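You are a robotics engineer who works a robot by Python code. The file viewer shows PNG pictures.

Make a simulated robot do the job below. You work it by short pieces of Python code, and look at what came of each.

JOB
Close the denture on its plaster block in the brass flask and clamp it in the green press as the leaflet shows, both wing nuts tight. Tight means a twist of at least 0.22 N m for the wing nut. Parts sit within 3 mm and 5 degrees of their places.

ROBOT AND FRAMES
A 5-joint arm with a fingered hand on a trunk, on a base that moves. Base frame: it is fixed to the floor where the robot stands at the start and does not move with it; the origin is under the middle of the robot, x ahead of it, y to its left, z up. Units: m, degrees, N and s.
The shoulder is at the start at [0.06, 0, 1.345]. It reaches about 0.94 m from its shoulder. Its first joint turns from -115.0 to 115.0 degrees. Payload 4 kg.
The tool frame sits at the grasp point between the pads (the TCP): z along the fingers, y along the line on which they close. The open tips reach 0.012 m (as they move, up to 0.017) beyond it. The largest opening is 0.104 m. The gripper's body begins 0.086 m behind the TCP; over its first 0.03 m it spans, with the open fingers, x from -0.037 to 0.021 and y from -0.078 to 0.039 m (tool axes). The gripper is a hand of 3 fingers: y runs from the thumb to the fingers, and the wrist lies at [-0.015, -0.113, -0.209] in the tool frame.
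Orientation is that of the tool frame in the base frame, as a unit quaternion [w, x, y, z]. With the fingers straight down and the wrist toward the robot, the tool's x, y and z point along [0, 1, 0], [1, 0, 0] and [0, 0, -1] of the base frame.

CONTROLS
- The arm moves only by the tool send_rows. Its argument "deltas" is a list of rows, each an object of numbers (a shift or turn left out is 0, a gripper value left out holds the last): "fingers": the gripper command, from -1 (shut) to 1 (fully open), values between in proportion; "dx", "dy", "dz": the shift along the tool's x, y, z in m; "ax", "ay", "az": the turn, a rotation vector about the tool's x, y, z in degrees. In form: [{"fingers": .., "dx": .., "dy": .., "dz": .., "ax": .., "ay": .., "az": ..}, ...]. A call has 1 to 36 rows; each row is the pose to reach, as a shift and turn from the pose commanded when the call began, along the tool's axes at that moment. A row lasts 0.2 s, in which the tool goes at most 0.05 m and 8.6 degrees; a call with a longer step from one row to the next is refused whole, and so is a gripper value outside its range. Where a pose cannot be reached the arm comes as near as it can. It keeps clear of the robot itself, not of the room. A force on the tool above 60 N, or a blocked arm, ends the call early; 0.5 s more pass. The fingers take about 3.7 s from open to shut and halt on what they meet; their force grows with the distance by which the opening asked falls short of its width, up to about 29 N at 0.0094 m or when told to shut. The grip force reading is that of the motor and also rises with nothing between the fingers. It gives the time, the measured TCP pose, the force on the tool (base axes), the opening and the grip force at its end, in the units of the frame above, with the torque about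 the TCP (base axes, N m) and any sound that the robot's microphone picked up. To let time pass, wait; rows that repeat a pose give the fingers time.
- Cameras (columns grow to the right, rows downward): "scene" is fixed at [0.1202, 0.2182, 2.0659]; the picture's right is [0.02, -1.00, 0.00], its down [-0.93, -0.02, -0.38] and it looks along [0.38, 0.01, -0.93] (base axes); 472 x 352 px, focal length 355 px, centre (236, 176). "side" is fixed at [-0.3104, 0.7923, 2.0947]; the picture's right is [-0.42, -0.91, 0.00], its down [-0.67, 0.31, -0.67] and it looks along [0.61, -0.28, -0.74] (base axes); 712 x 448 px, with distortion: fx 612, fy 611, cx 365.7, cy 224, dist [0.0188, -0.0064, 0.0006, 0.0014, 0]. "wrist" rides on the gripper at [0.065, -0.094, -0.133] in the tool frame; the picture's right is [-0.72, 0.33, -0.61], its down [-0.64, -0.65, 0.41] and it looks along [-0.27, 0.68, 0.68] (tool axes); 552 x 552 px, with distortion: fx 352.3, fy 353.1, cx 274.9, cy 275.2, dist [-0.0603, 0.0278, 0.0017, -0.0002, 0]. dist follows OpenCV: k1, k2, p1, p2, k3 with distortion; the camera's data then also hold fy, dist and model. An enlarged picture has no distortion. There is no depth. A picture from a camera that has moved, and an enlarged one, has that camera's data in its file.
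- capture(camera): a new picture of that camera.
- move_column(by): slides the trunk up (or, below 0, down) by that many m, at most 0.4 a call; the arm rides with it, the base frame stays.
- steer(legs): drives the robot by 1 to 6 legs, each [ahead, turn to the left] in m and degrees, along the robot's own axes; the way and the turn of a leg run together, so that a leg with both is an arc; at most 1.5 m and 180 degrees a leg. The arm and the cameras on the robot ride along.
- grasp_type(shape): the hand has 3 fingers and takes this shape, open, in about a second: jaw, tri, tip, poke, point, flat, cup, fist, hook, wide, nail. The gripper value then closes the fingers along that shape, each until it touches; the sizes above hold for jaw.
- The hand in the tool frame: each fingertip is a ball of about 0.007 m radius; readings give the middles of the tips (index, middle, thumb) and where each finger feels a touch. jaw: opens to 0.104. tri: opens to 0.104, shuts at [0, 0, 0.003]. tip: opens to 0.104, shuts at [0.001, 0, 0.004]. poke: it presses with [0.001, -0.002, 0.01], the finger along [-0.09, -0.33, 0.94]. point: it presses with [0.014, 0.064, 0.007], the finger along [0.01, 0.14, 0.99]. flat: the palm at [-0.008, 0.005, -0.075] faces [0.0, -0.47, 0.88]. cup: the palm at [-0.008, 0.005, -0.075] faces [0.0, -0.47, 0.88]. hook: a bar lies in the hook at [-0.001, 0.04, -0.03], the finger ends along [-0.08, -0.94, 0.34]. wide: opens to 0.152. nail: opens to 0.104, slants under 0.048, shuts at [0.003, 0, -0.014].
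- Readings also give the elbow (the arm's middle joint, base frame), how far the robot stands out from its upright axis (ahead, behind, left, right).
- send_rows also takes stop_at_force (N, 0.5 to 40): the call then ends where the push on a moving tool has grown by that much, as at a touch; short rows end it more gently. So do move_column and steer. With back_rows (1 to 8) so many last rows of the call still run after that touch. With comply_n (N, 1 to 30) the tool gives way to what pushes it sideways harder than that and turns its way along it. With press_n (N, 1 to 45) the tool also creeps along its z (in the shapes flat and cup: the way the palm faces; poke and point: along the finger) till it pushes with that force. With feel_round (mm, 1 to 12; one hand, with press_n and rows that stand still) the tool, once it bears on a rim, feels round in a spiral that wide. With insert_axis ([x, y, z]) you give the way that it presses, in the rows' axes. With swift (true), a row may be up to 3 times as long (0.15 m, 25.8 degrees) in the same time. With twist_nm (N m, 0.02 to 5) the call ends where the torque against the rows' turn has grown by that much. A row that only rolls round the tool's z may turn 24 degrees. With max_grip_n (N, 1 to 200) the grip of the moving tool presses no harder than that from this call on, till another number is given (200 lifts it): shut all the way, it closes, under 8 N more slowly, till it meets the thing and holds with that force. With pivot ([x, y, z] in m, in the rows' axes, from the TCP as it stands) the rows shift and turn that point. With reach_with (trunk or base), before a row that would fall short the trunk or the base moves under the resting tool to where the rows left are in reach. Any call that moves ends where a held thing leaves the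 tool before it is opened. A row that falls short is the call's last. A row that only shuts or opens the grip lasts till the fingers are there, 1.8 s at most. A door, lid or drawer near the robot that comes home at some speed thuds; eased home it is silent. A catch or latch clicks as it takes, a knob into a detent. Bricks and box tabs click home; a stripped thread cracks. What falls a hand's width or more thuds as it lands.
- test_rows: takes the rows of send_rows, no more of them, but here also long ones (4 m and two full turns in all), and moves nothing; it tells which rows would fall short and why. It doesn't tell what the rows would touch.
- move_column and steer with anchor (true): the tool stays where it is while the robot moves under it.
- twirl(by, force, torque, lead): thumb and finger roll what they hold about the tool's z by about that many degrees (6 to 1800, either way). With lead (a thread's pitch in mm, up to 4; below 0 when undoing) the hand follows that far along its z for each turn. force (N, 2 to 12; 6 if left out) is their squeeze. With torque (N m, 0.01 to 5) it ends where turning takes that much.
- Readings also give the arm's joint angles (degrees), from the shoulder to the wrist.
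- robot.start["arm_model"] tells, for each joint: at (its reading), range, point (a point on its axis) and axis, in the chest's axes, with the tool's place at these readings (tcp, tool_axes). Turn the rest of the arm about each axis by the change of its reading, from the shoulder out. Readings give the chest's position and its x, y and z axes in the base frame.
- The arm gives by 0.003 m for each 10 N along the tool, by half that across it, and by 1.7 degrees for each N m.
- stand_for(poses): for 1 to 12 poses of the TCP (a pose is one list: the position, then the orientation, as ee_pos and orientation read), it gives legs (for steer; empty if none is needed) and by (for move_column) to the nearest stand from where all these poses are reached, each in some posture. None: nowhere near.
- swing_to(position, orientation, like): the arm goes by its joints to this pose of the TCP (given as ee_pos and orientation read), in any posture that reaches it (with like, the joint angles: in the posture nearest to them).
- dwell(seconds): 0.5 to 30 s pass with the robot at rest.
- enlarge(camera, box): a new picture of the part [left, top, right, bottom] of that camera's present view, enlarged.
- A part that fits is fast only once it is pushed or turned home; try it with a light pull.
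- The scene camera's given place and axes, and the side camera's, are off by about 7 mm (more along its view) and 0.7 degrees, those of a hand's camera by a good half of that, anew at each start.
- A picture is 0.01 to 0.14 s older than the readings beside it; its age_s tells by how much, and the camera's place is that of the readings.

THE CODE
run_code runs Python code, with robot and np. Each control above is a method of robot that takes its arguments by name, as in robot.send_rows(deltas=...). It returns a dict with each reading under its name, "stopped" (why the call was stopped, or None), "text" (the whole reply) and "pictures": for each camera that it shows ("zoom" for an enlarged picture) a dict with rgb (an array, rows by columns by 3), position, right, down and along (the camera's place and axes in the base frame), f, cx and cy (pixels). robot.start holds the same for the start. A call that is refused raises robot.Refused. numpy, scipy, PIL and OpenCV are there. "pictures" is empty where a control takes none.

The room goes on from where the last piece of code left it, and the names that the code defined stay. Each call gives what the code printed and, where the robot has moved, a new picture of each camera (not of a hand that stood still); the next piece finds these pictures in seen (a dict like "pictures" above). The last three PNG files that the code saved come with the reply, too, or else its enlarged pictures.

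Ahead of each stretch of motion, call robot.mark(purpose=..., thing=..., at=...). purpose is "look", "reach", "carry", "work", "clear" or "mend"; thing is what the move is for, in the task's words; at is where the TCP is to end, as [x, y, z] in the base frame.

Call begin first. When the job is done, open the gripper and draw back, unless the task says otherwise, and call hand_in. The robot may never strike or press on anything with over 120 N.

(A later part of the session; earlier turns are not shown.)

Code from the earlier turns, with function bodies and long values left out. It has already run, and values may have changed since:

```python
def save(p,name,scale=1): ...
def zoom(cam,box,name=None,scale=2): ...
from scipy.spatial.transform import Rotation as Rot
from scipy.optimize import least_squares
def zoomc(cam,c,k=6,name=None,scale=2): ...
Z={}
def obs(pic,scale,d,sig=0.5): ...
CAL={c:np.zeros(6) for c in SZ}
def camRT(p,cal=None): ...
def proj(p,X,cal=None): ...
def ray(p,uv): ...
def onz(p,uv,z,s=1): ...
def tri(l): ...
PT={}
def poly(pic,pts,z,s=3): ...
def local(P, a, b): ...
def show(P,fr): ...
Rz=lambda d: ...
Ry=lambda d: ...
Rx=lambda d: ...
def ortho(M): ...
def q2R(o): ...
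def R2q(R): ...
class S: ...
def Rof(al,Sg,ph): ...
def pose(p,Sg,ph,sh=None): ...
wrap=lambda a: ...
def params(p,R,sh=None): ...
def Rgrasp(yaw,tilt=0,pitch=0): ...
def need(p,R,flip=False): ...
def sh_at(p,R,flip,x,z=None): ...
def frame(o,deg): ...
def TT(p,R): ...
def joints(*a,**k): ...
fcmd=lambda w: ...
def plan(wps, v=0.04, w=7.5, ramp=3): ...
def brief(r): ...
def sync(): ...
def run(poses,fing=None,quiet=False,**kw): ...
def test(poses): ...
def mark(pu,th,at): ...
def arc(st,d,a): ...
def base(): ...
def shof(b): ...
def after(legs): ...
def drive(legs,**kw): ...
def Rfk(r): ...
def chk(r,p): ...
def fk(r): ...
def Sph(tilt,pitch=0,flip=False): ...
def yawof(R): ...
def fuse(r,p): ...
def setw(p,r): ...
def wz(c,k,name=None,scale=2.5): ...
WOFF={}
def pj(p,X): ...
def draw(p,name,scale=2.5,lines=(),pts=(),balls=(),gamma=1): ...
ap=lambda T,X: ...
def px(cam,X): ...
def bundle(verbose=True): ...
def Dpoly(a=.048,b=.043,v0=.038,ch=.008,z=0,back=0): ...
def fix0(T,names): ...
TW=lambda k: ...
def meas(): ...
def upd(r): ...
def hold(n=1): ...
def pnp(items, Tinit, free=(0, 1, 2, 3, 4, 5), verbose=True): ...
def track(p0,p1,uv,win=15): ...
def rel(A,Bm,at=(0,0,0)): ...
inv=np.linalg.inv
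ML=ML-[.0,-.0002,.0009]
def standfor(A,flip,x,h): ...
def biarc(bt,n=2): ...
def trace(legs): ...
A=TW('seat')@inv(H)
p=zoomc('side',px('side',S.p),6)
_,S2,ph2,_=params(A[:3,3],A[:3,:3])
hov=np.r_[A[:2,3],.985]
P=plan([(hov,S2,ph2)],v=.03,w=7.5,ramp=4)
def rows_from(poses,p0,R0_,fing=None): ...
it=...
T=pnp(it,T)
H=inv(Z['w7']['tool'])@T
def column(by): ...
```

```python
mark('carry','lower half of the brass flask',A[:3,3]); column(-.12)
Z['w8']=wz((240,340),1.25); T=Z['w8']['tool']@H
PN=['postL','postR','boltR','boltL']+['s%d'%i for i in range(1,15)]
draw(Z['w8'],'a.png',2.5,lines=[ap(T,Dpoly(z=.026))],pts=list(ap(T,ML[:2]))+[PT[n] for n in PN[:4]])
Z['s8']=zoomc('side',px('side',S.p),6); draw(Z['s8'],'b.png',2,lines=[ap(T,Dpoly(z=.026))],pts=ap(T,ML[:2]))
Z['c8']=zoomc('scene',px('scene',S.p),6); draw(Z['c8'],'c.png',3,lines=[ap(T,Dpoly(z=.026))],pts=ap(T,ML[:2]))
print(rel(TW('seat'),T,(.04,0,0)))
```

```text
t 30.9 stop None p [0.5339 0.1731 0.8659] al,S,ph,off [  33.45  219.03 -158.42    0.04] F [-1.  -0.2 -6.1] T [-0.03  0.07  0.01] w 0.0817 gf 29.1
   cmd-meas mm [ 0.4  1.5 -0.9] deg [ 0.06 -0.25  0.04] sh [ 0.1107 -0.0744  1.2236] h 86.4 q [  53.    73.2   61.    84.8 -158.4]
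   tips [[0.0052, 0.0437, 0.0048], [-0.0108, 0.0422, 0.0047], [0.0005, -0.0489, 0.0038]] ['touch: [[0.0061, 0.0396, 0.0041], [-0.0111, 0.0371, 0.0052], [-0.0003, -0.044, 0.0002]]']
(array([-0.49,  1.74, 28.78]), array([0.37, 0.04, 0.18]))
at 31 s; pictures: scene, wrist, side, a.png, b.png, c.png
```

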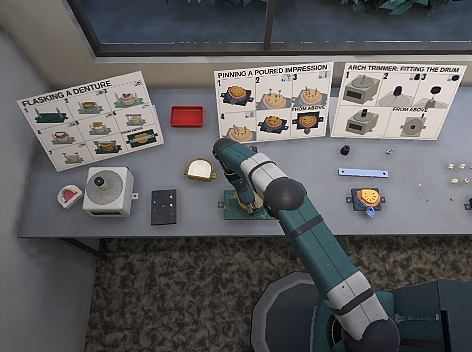

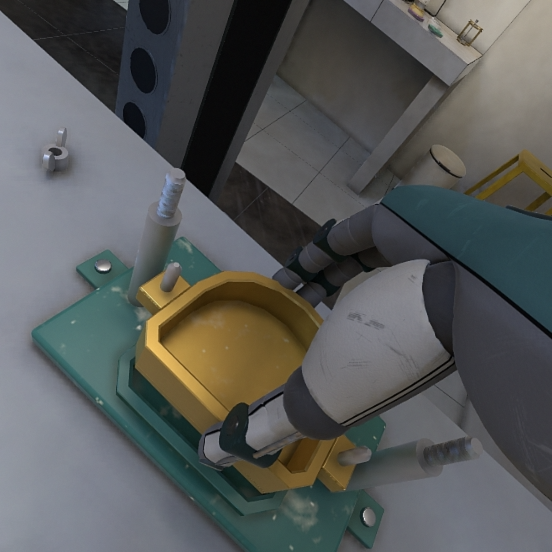

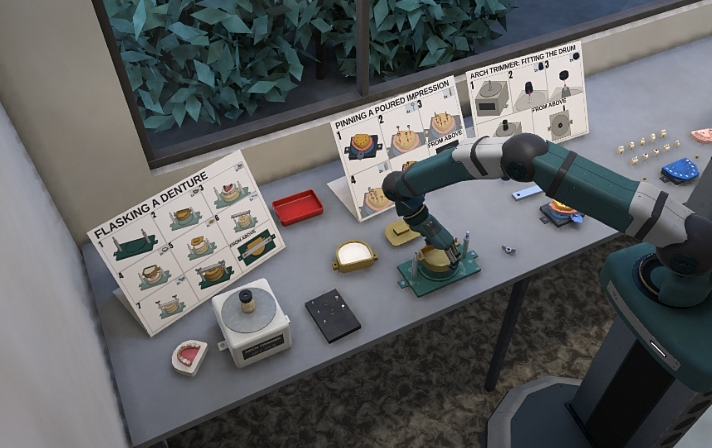

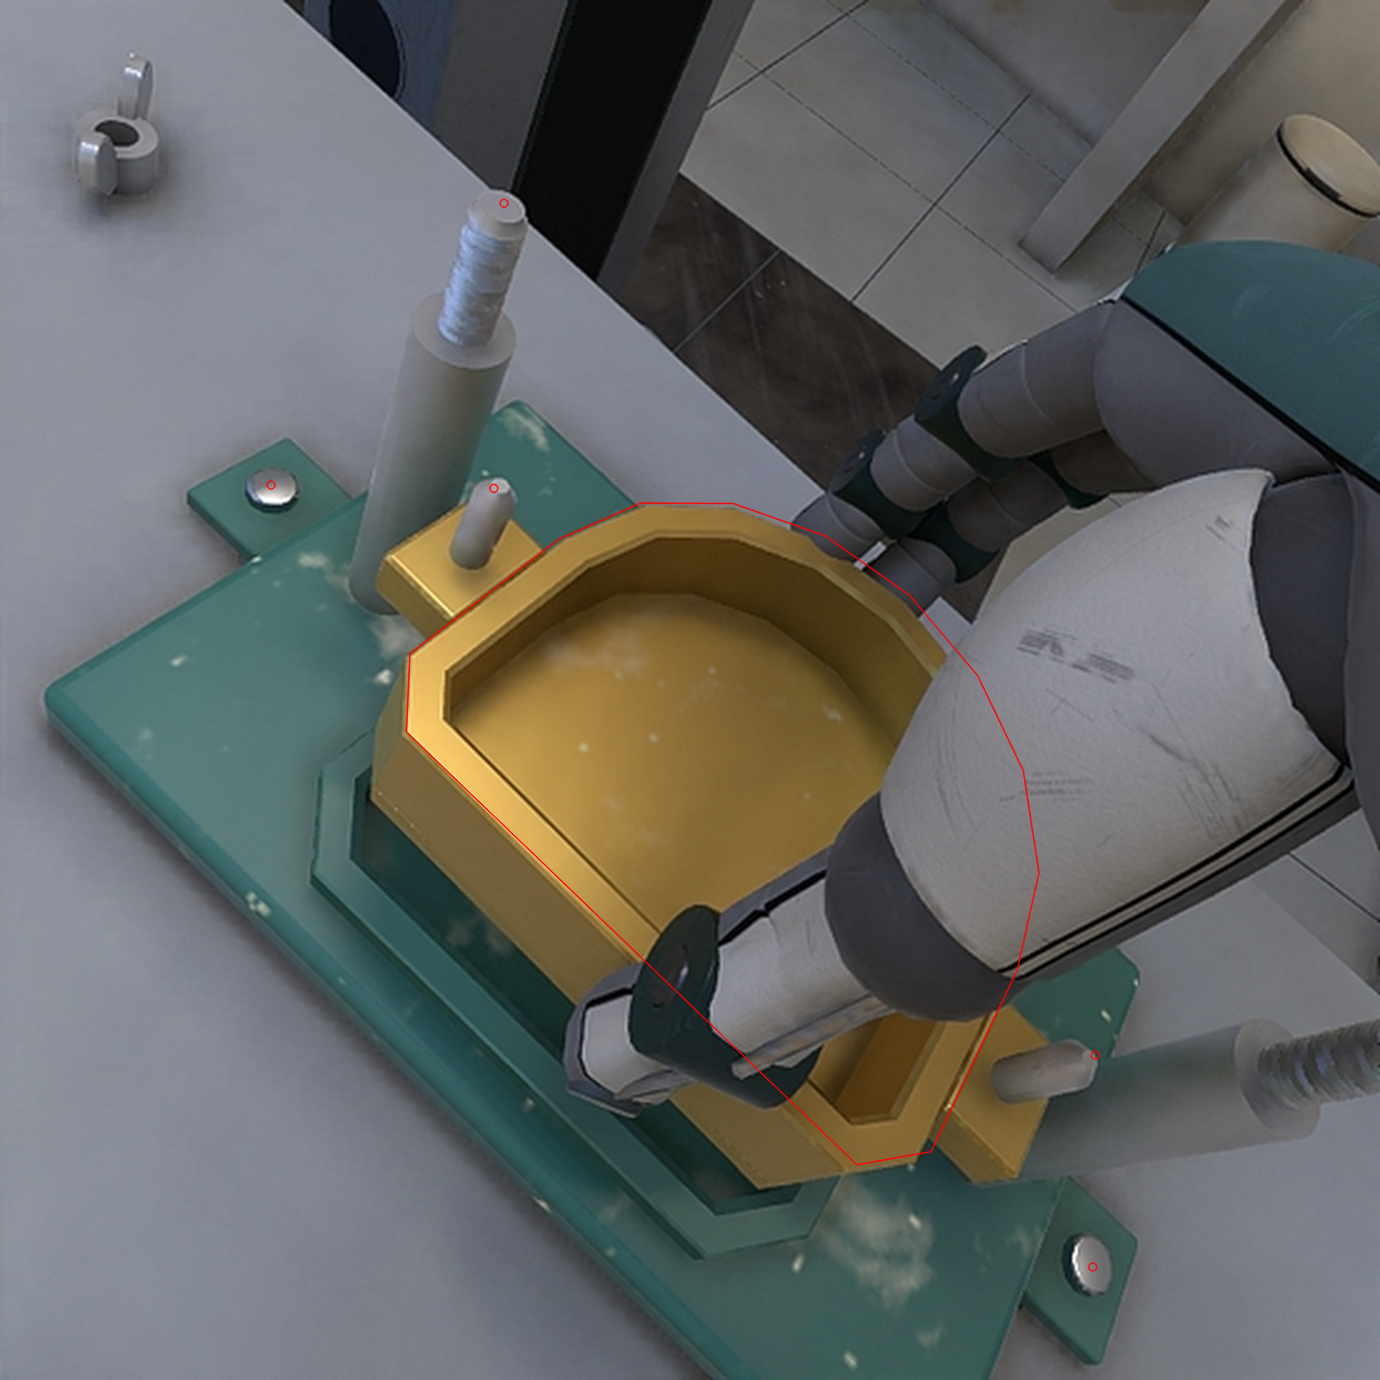

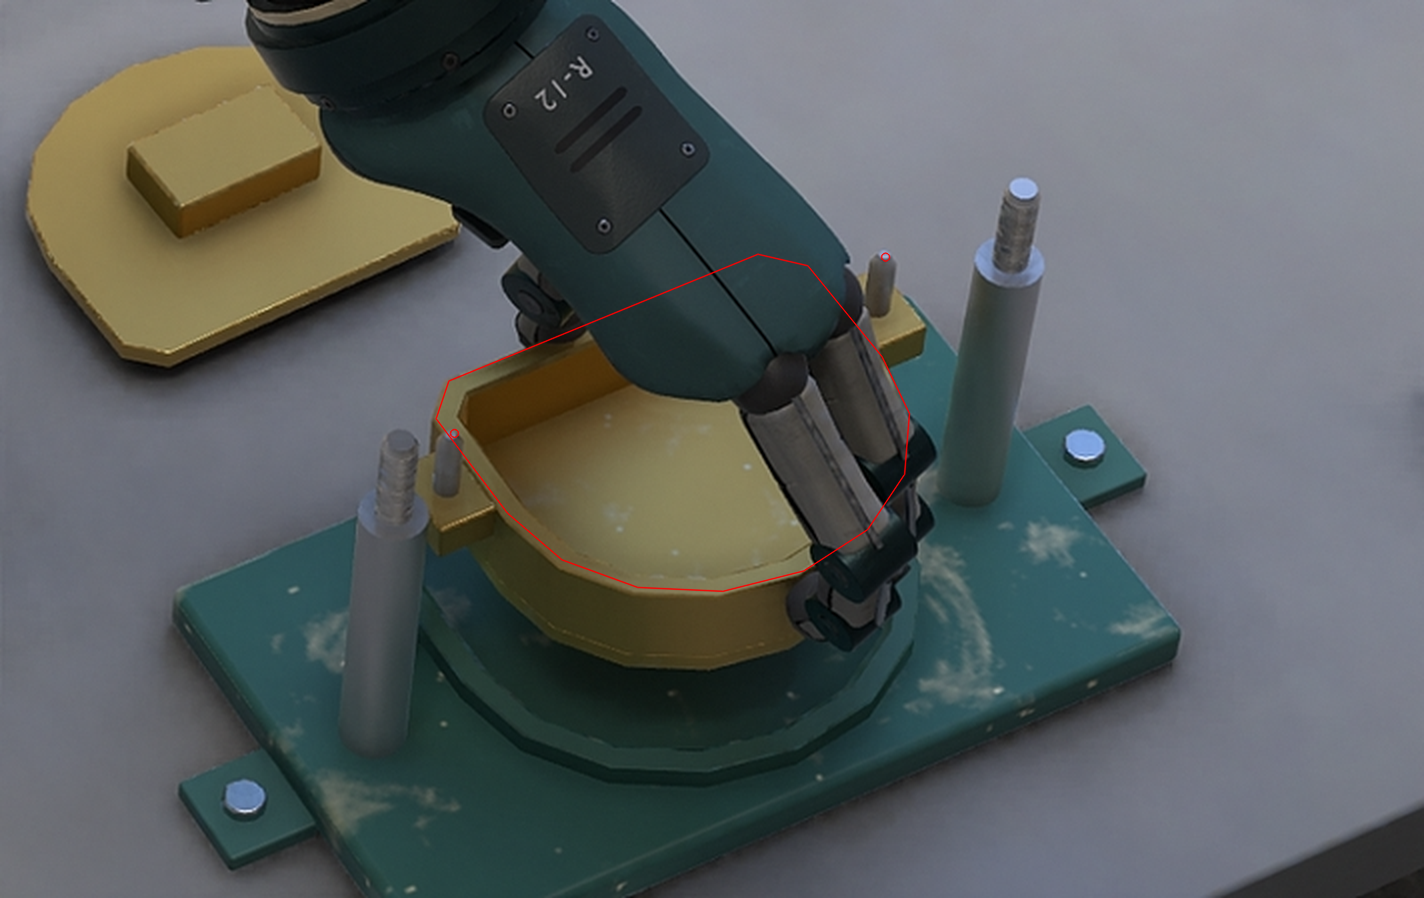

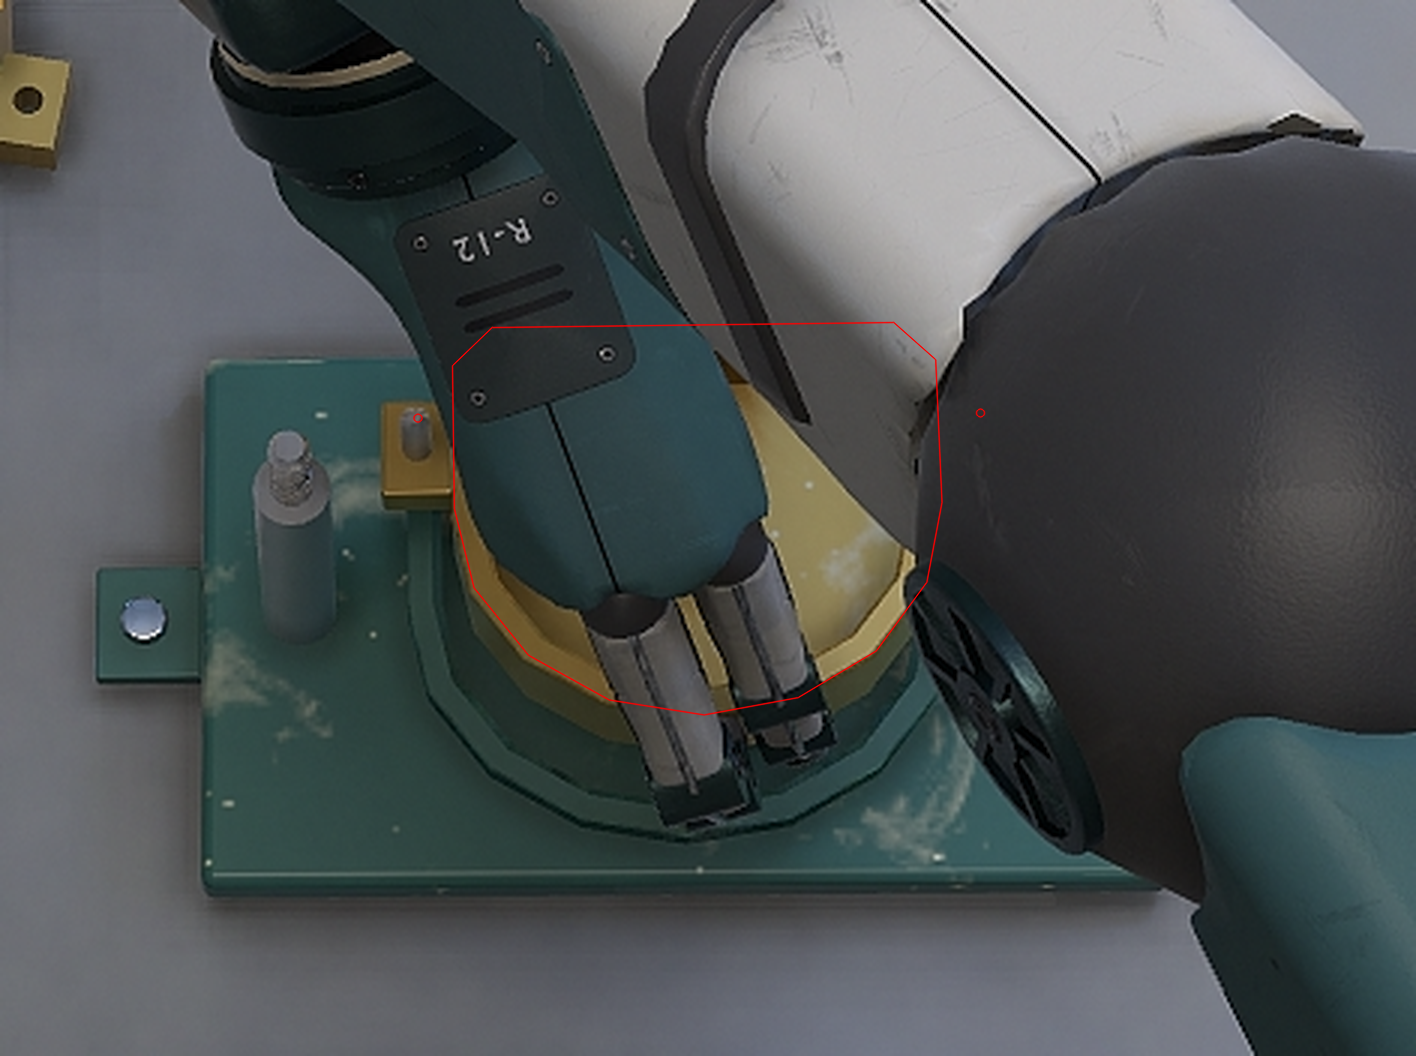

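```python
def regw(k,scale,d):
    p=Z[k]; X=np.array([PT[n] for n in d]); uv=np.array(list(d.values()))/scale
    f=lambda w:np.r_[w/np.r_[[.0006]*3,[.002]*3],((proj(p,X,{'wrist':CAL['wrist']+w})-uv)/.6).ravel()]
    s=least_squares(f,np.zeros(6),x_scale=.001,loss='soft_l1'); WOFF[tuple(p['position'])]=s.x; print('reg',s.x,np.round(s.fun[6:]*.6,1))
def IT(k,scale,l): return [(Z[k],np.array(X,float),np.array(uv)/scale) for X,uv in l]
def aim(T,Tg):
    A=Tg@inv(T)@TT(S.cp,S.cR); al,Sg,ph,off=params(A[:3,3],A[:3,:3]); print('aim',A[:3,3],np.round([al,Sg,ph,off],2)); return A[:3,3].copy(),Sg,ph
def line(pts,Sg,ph): return [(np.array(p,float),pose(np.array(p,float),Sg,ph)) for p in pts]
up=lambda z:np.array([0,0,z])
d=dict(postR=(502,208),boltR=(273,487),boltL=(1091,1263),s7=(851,1360),s8=(1106,1015),nut1=(117,133)); obs('w8',2.5,d,.8); regw('w8',2.5,d)
T=pnp(IT('w8',2.5,[(ML[0],(499,486)),(ML[2],(584,747)),(ML[3],(654,738)),(ML[4],(712,671)),(ML[5],(807,796)),([0,-.04,0],(763,1189))])+IT('s8',2,[(ML[0],(885,255)),(ML[1],(454,435)),(ML[3],(747,466))])+IT('c8',3,[(ML[1],(415,414)),(ML[3],(809,485))]),T)
print(rel(TW('seat'),T,(.04,0,0)))
p,Sg,ph=aim(T,TW('seat'))
mark('carry','lower half of the brass flask',p)
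r=run(line([p+up(z) for z in (.024,.019,.014,.010,.007,.004,.002,0,-.0015)],Sg,ph),stop_at_force=8)
```

```text
reg [ 0.0004 -0.0003 -0.001  -0.0005 -0.0003  0.0013] [ 0.5 -0.2 -0.4 -0.1 -0.2  0.2  0.  -0.1  0.2  0.1 -0.1  0.1]
pnp res [ 0.4  0.6  0.5  0.5  0.1  1.7  0.5  1.7  0.2  0.6 19.3]
(array([-1.49,  1.94, 29.08]), array([ 1.4 ,  1.1 , -0.29]))
aim [0.5333 0.1759 0.836 ] [  33.22  219.02 -159.92    1.01]
t 33.4 stop stopped in row 9: the force on the tool changed by as much as was asked; the commanded pose now lies on the row's line, as far along as the tool got p [0.5327 0.1736 0.8374] al,S,ph,off [  33.46  219.21 -160.11   -0.05] F [-3.2  1.3 -4.6] T [ 0.    0.08 -0.12] w 0.0811 gf 29.7
   cmd-meas mm [ 0.5  2.3 -3. ] deg [ 0.03 -0.2   0.06] sh [ 0.1102 -0.074   1.2241] h 86.4 q [  53.    77.2   57.9   84.1 -160.2]
   tips [[0.0052, 0.0437, 0.0048], [-0.0108, 0.0422, 0.0047], [0.0001, -0.0487, 0.0043]] ['touch: [[0.0061, 0.04, 0.0042], [-0.0101, 0.0387, 0.0049], [-0.001, -0.0437, 0.001]]', "joints allow a turn about the tool's z of: [0.0, 0.0]", "stopped in row 9: the force on the tool changed by as much as was asked; the commanded pose now lies on the row's line, as far along as the tool got"]
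at 33 s; pictures: scene, wrist, side
```

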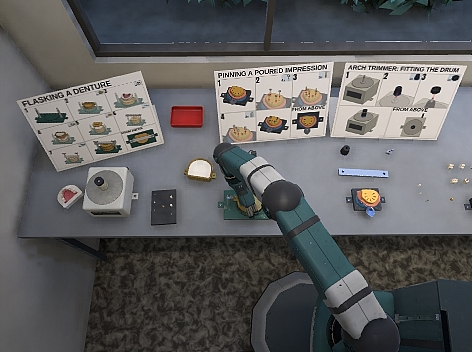

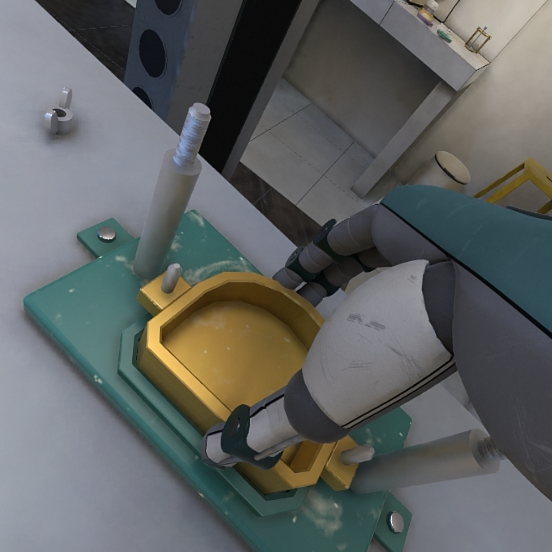

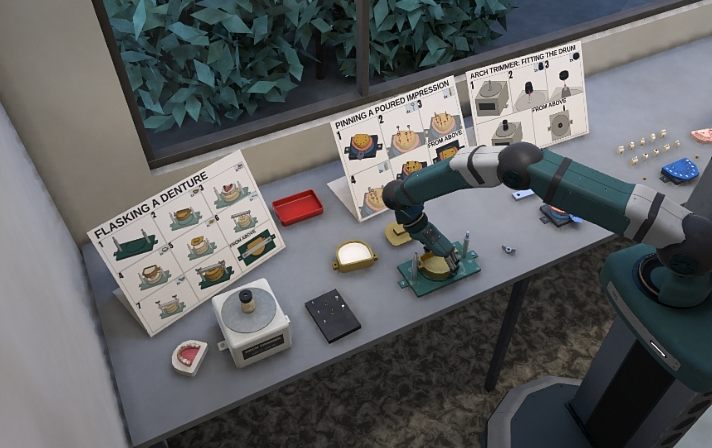

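```python
T=TW('seat')
Z['s9']=zoomc('side',px('side',S.p),6); draw(Z['s9'],'b.png',2,lines=[ap(T,Dpoly(z=.026))],pts=ap(T,ML[:6]))
Z['w9']=wz((240,340),1.25); draw(Z['w9'],'a.png',2.5,lines=[ap(T,Dpoly(z=.026))],pts=list(ap(T,ML[:6]))+[PT[n] for n in PN[:4]])
```

```text
at 33 s; pictures: b.png, a.png
```

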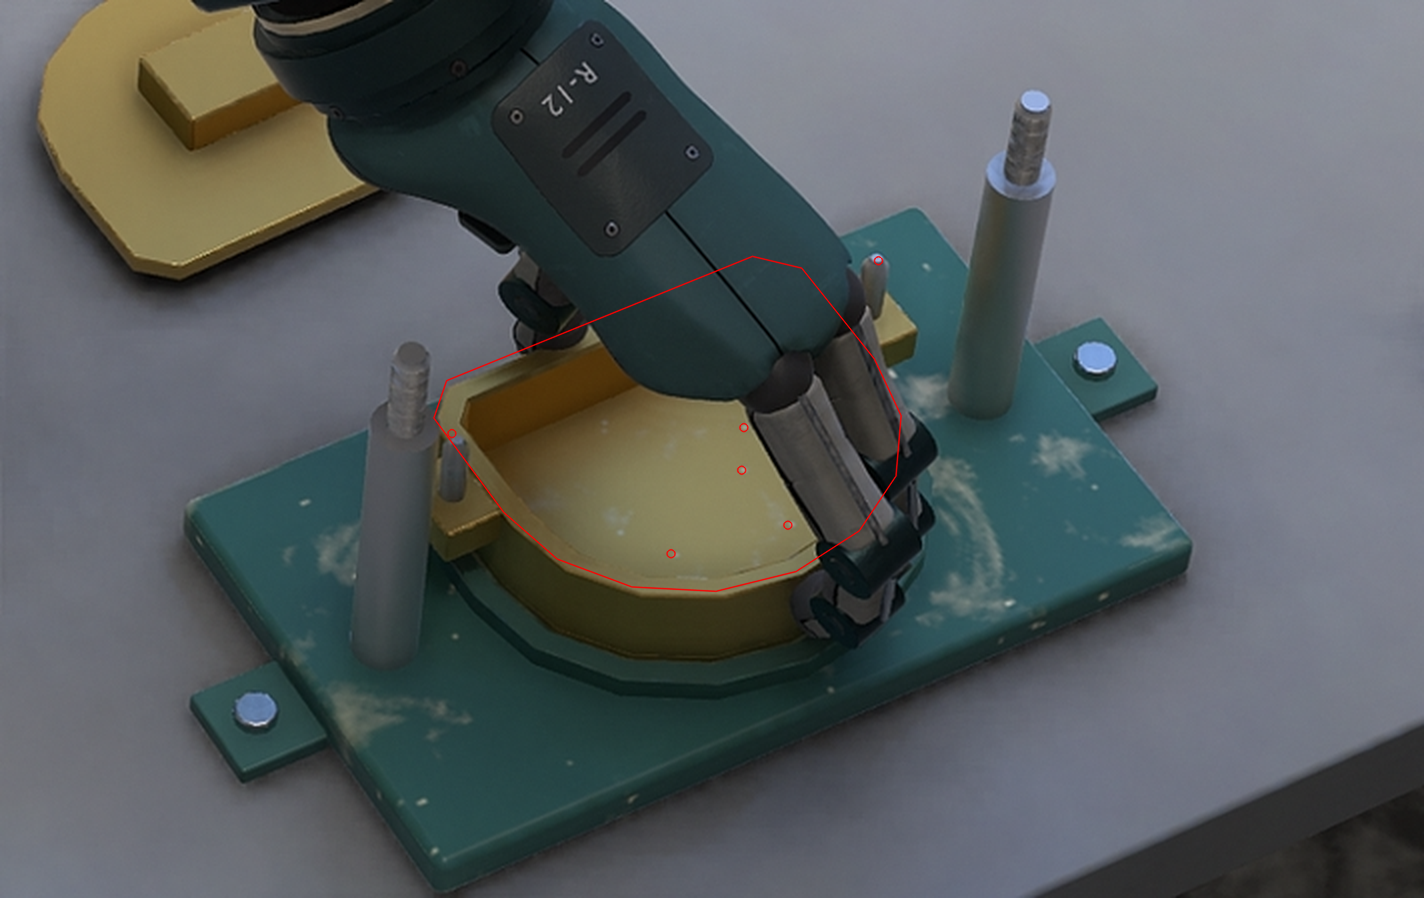

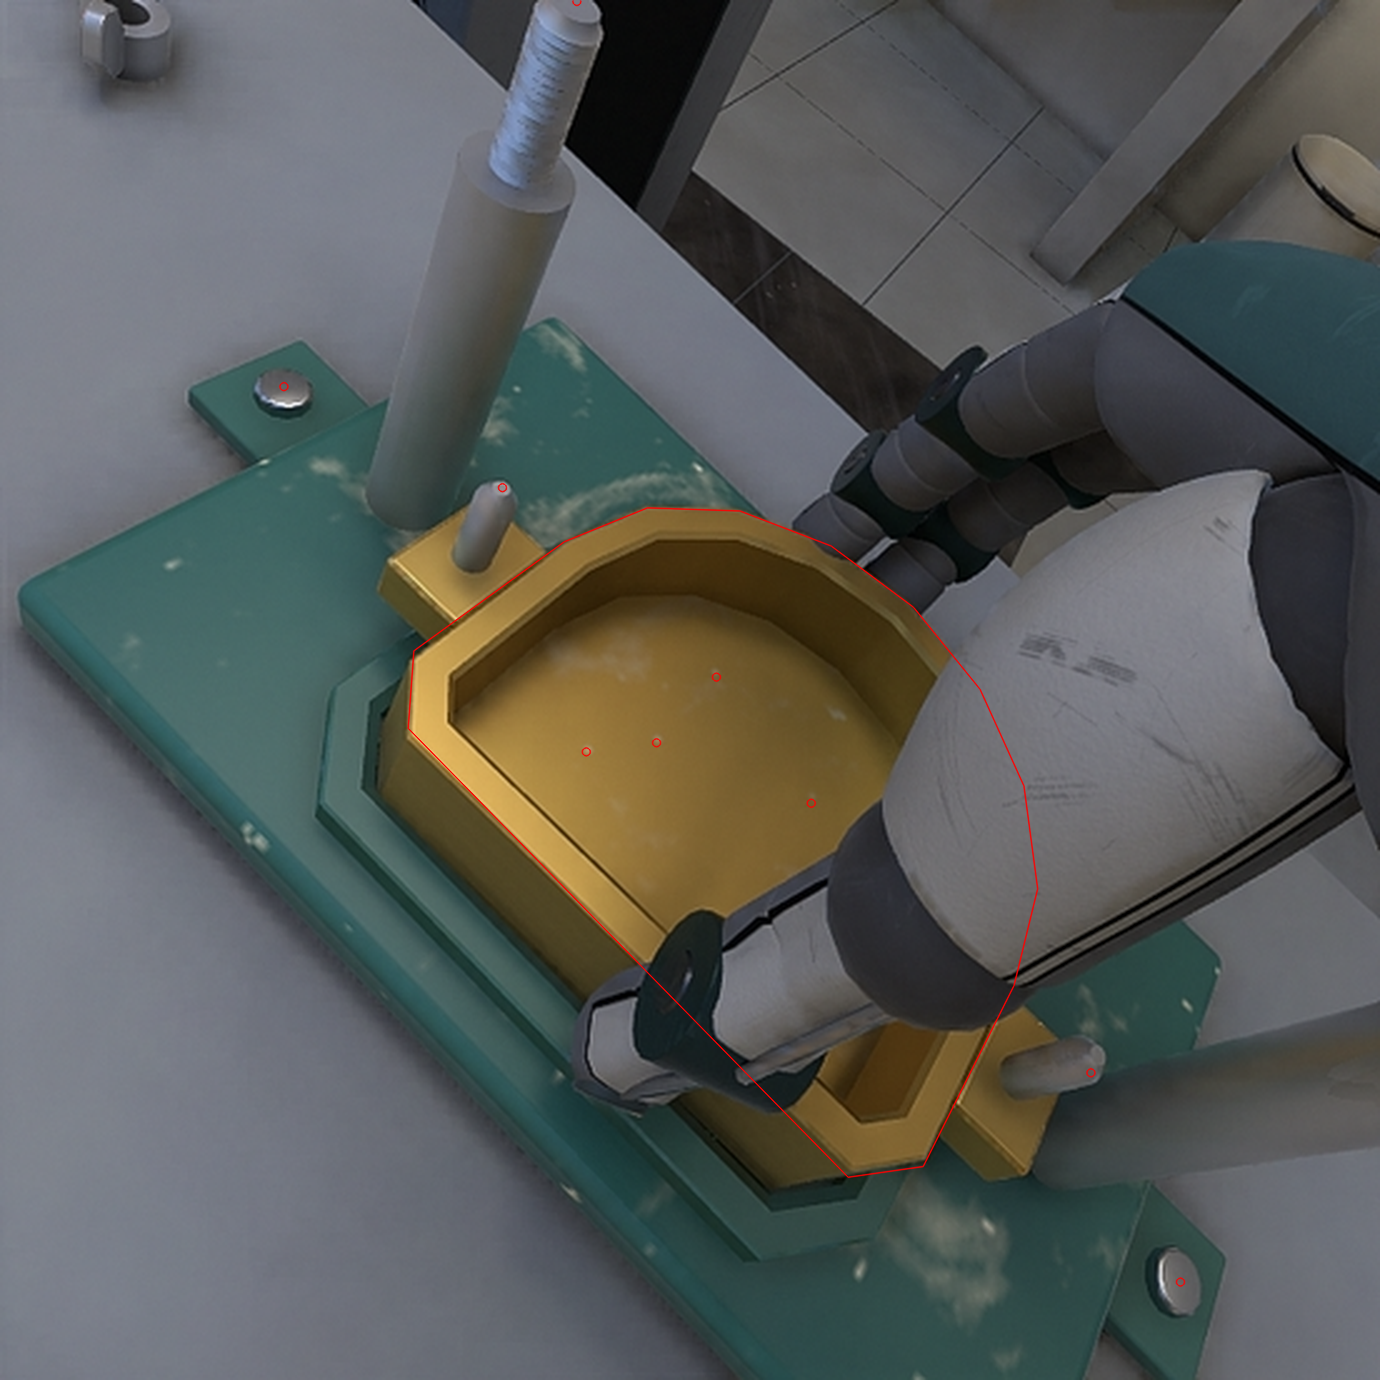

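```python
Gd=TT([.033,0,.0195],Rgrasp(0,-7)); Ad=TW('den')@Gd
bt=standfor(Ad,False,.115,92); print(bt,joints(Ad[:3,3],Ad[:3,:3],shof(bt),92))
def here(bt,p):
    # where a world point p, seen from the stand bt, lies for the robot as it stands now
    return Rz(S.h-bt[2])@(np.asarray(p)-[bt[0],bt[1],0])+[S.c[0],S.c[1],0]
tg=here(bt,np.r_[Ad[:2,3],1.02]); S1,ph1=Sph(-7); print(tg,S1,ph1)
mark('clear','lower half of the brass flask',S.cp+up(.12))
run(hold(1),fing=fcmd(.098))
_,Sg,ph,_=params(S.cp,S.cR)
P=plan([(S.cp+up(.06),Sg,ph),(S.cp+up(.125),Sg,ph),(S.cp*.8+tg*.2+up(.135),Sg-10,ph+20),(tg,S1,ph1)],v=.04,w=8.2)
def ok(P):
    J=np.array([joints(*x) for x in P]); good=np.isfinite(J).all() and (J.min(0)[:5]>[-111,-17,15,-113,-171.8]).all() and (J.max(0)[:5]<[111,154,146,113,171.8]).all()
    print(len(P),'rows',J.min(0),J.max(0),good); return good
assert ok(P)
run(P[:5],quiet=True) if False else None
run(P,fing=[None]*6+[fcmd(.088)]*(len(P)-6))
```

```text
[ 0.1171  0.4056 92.    ] [ 51.0929  61.3908  99.8033 -18.7525 -11.5306   0.5042]
[0.5785 0.2669 1.02  ] 142.4416269888927 -11.530631573827252
t 34.9 stop None p [0.533  0.1742 0.838 ] al,S,ph,off [  33.47  219.04 -160.23    0.07] F [-0.4  0.  -0.4] T [-0.03  0.   -0.01] w 0.0954 gf 0.0
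   cmd-meas mm [-0.2 -0.6 -0.6] deg [-0.24  0.04 -0.03] sh [ 0.1103 -0.0743  1.2242] h 86.4 q [  52.9   77.    58.2   83.8 -160.2]
   tips [[0.0059, 0.0538, 0.0044], [-0.0114, 0.0561, 0.0043], [0.0001, -0.057, 0.0016]] ['mean force: [-1.3, 0.18, -0.76]', "joints allow a turn about the tool's z of: [0.0, 0.0]"]
26 rows [  48.6559   33.5213   59.2313    0.2844 -160.0881    0.4656] [ 52.8903  75.4592 108.636   90.0955 -11.5306   0.6402] True
t 40.7 stop None p [0.5788 0.2688 1.0209] al,S,ph,off [ 35.44 142.37 -11.35  -0.02] F [1.  0.2 0.3] T [ 0.01  0.01 -0.01] w 0.0891 gf 0.1
   cmd-meas mm [-0.3 -1.8 -0.9] deg [-0.12  0.01  0.03] sh [ 0.1103 -0.0742  1.2242] h 86.4 q [ 51.   33.4 108.6   0.3 -11.4]
   tips [[0.0053, 0.0493, 0.0064], [-0.0109, 0.0507, 0.0039], [0.0001, -0.0525, 0.0028]] ["joints allow a turn about the tool's z of: [0.0, 0.0]"]
at 41 s; pictures: scene, wrist, side
```

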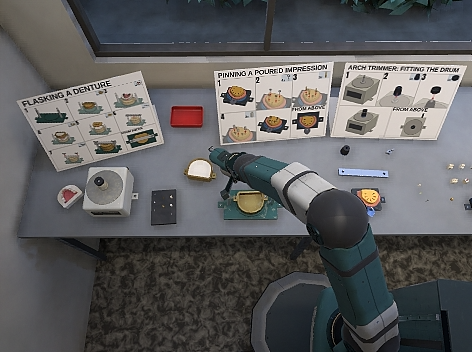

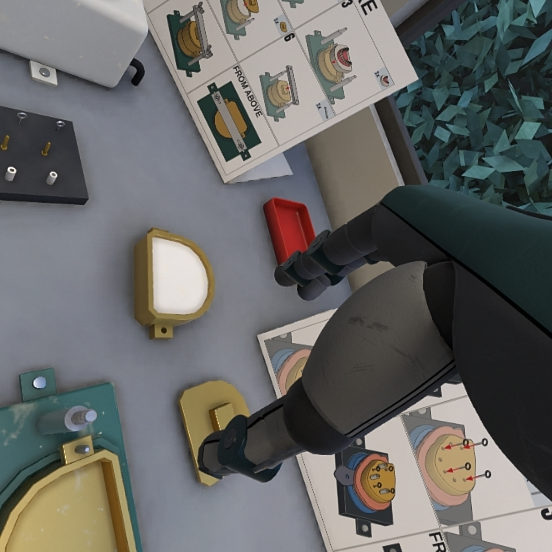

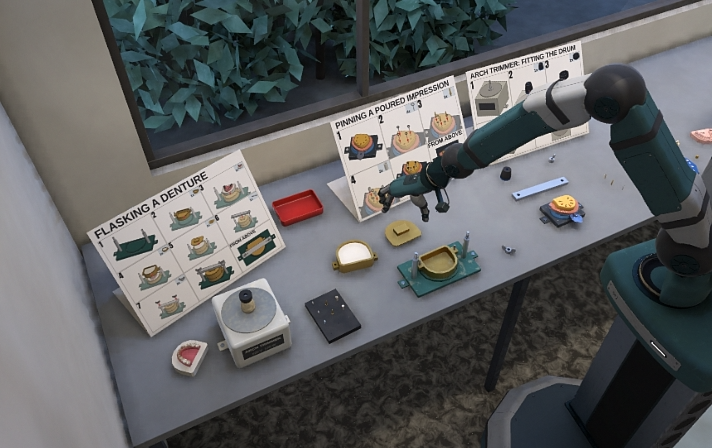

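```python
T=TW('seat')
Z['s10']=zoomc('side',(439,263),6); draw(Z['s10'],'b.png',2,pts=ap(T,ML[2:6]))
Z['c10']=zoomc('scene',(250,204),6); draw(Z['c10'],'a.png',3,pts=ap(T,ML[2:6]))
print(pj(Z['s10'],ap(T,ML[:6]))*2,pj(Z['c10'],ap(T,ML[:6]))*3)
legs=biarc(bt); print(legs); trace(legs)
```

```text
[[903.0706 236.2474]
 [476.0167 409.2617]
 [768.3455 403.2786]
 [766.1214 445.8834]
 [812.3834 500.9902]
 [695.4298 529.5473]] [[994.4993 382.4782]
 [442.9062 384.6687]
 [825.2539 454.6693]
 [792.2474 502.4911]
 [798.2819 587.0345]
 [662.8141 564.8245]]
[[np.float64(0.2699924880393128), np.float64(2.1861616735002074)], [np.float64(0.2699924880393128), np.float64(3.437349713741531)]]
  base [ 0.1116 -0.0442 87.1052] tcp [0.5787 0.3646 1.0209]
  base [ 0.1156  0.0457 87.8339] tcp [0.5774 0.4604 1.0209]
  base [ 0.1184  0.1356 88.5627] tcp [0.575  0.5562 1.0209]
  base [ 0.1198  0.2256 89.7084] tcp [0.5678 0.6552 1.0209]
  base [ 0.1193  0.3156 90.8542] tcp [0.5587 0.7541 1.0209]
  base [ 0.1171  0.4056 92.    ] tcp [0.5476 0.8528 1.0209]
at 41 s; pictures: b.png, a.png
```

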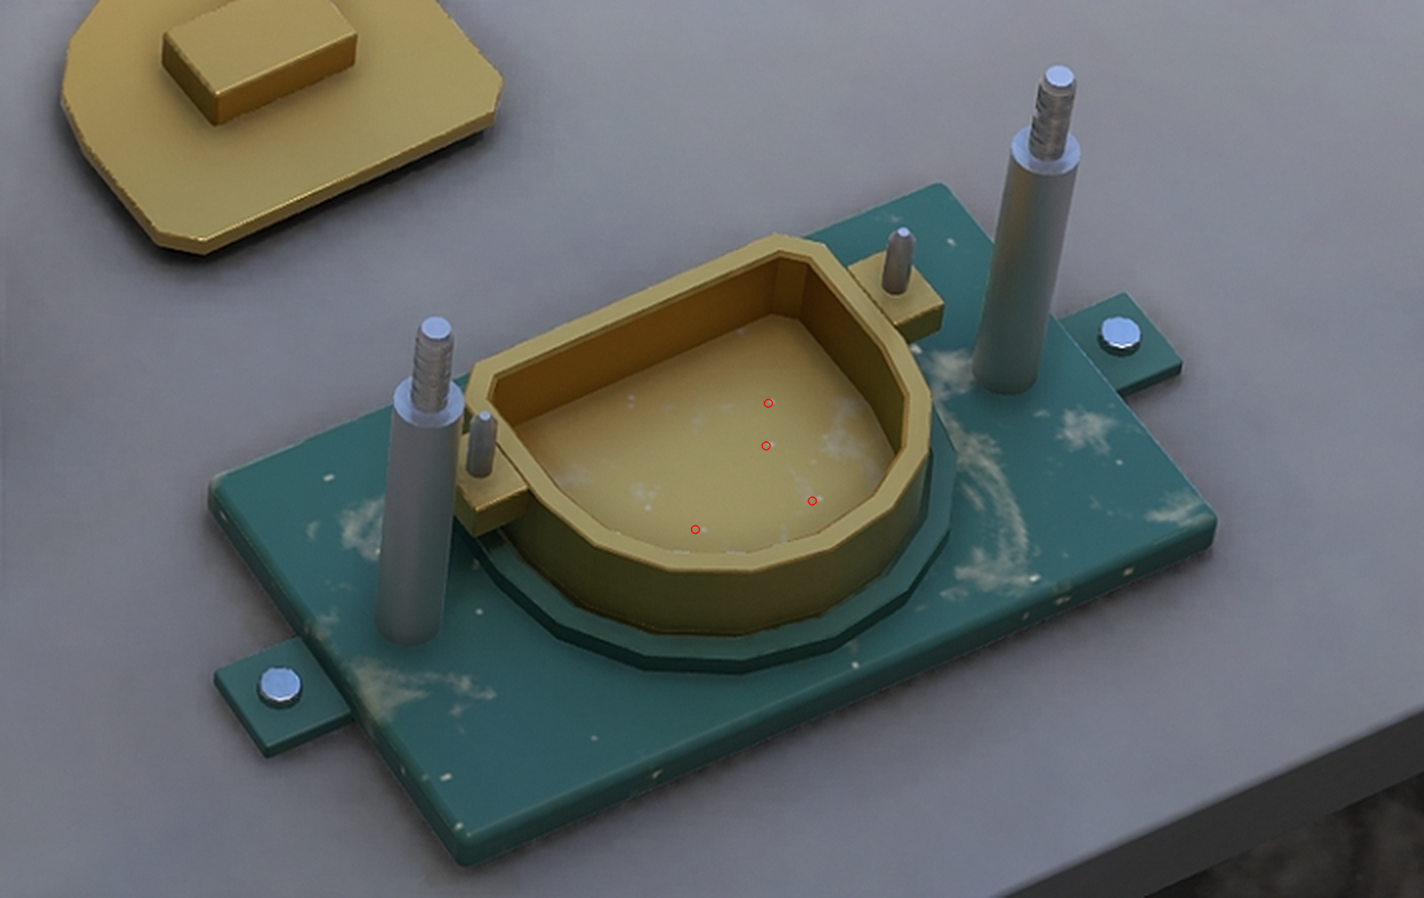

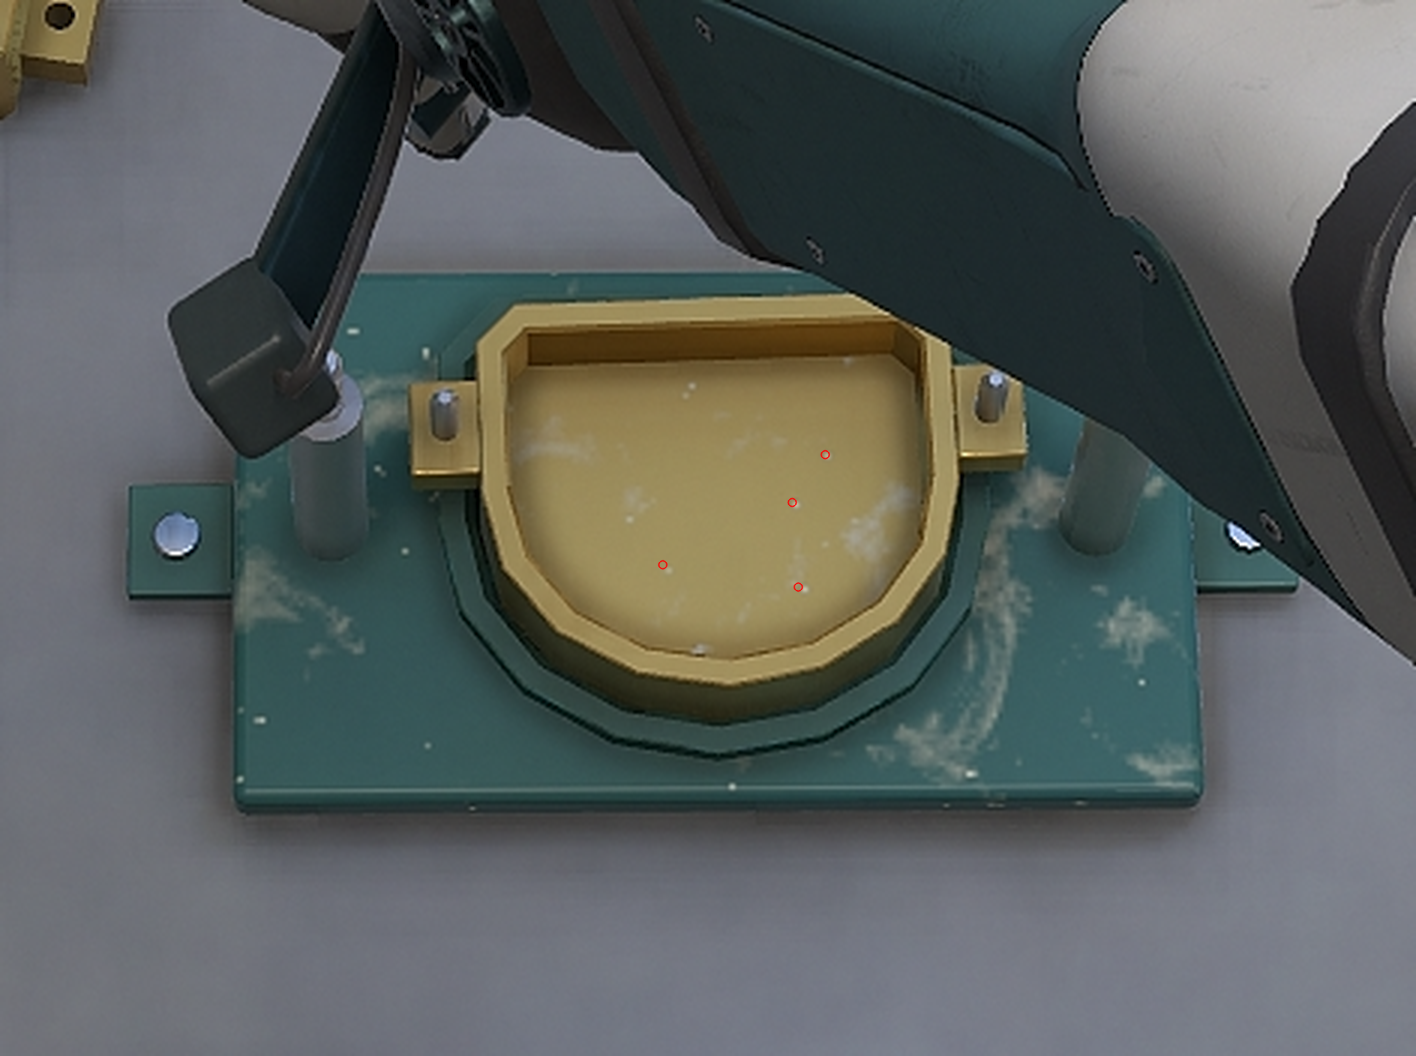

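```python
TL=pnp(IT('s10',2,[(ML[0],(904,232)),(ML[1],(485,414))])+IT('c10',3,[(ML[0],(995,378)),(ML[1],(445,394.5)),(ML[2],(827,455)),(ML[3],(795,505)),(ML[4],(803.5,589)),(ML[5],(668,569))]),TW('seat'))
print(rel(TW('seat'),TL,(.04,0,0))); LinS=inv(TW('seat'))@TL
legs=[[.540,5.2]]
mark('reach','denture on its plaster block',after(legs)[1]); drive(legs)
print(params(Ad[:3,3],Ad[:3,:3]))
DP=lambda z:Dpoly(.0412,.0360,.0323,.004,z)
Z['w11']=wz((200,380),2.5); draw(Z['w11'],'a.png',2.5,lines=[ap(TW('den'),DP(.019))])
```

```text
pnp res [0.2 0.4 0.6 0.3 0.2 0.3 0.2 0.3]
(array([1.15, 0.61, 1.04]), array([-0.25, -0.03,  1.68]))
t 43.9 stop None p [0.5466 0.8483 1.0206] al,S,ph,off [ 41.01 142.34 -11.38  -0.08] F [ 1.  -0.8  0.1] T [0.01 0.03 0.  ] w 0.0891 gf 0.0
   cmd-meas mm [-0.1 -1.9 -0.9] deg [-0.12 -0.    0.03] sh [0.1136 0.4619 1.224 ] h 91.9 q [ 51.   33.5 108.5   0.4 -11.5]
   tips [[0.0053, 0.0493, 0.0064], [-0.0109, 0.0507, 0.0039], [0.0001, -0.0525, 0.0028]] []
   base [ 0.1156  0.4019 91.9198] planned [ 0.1161  0.4056 91.5765]
(np.float64(41.132138292379544), np.float64(142.44184051426998), np.float64(-11.352248612401718), np.float64(-0.13716654456735766))
at 44 s; pictures: scene, wrist, side, a.png
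```

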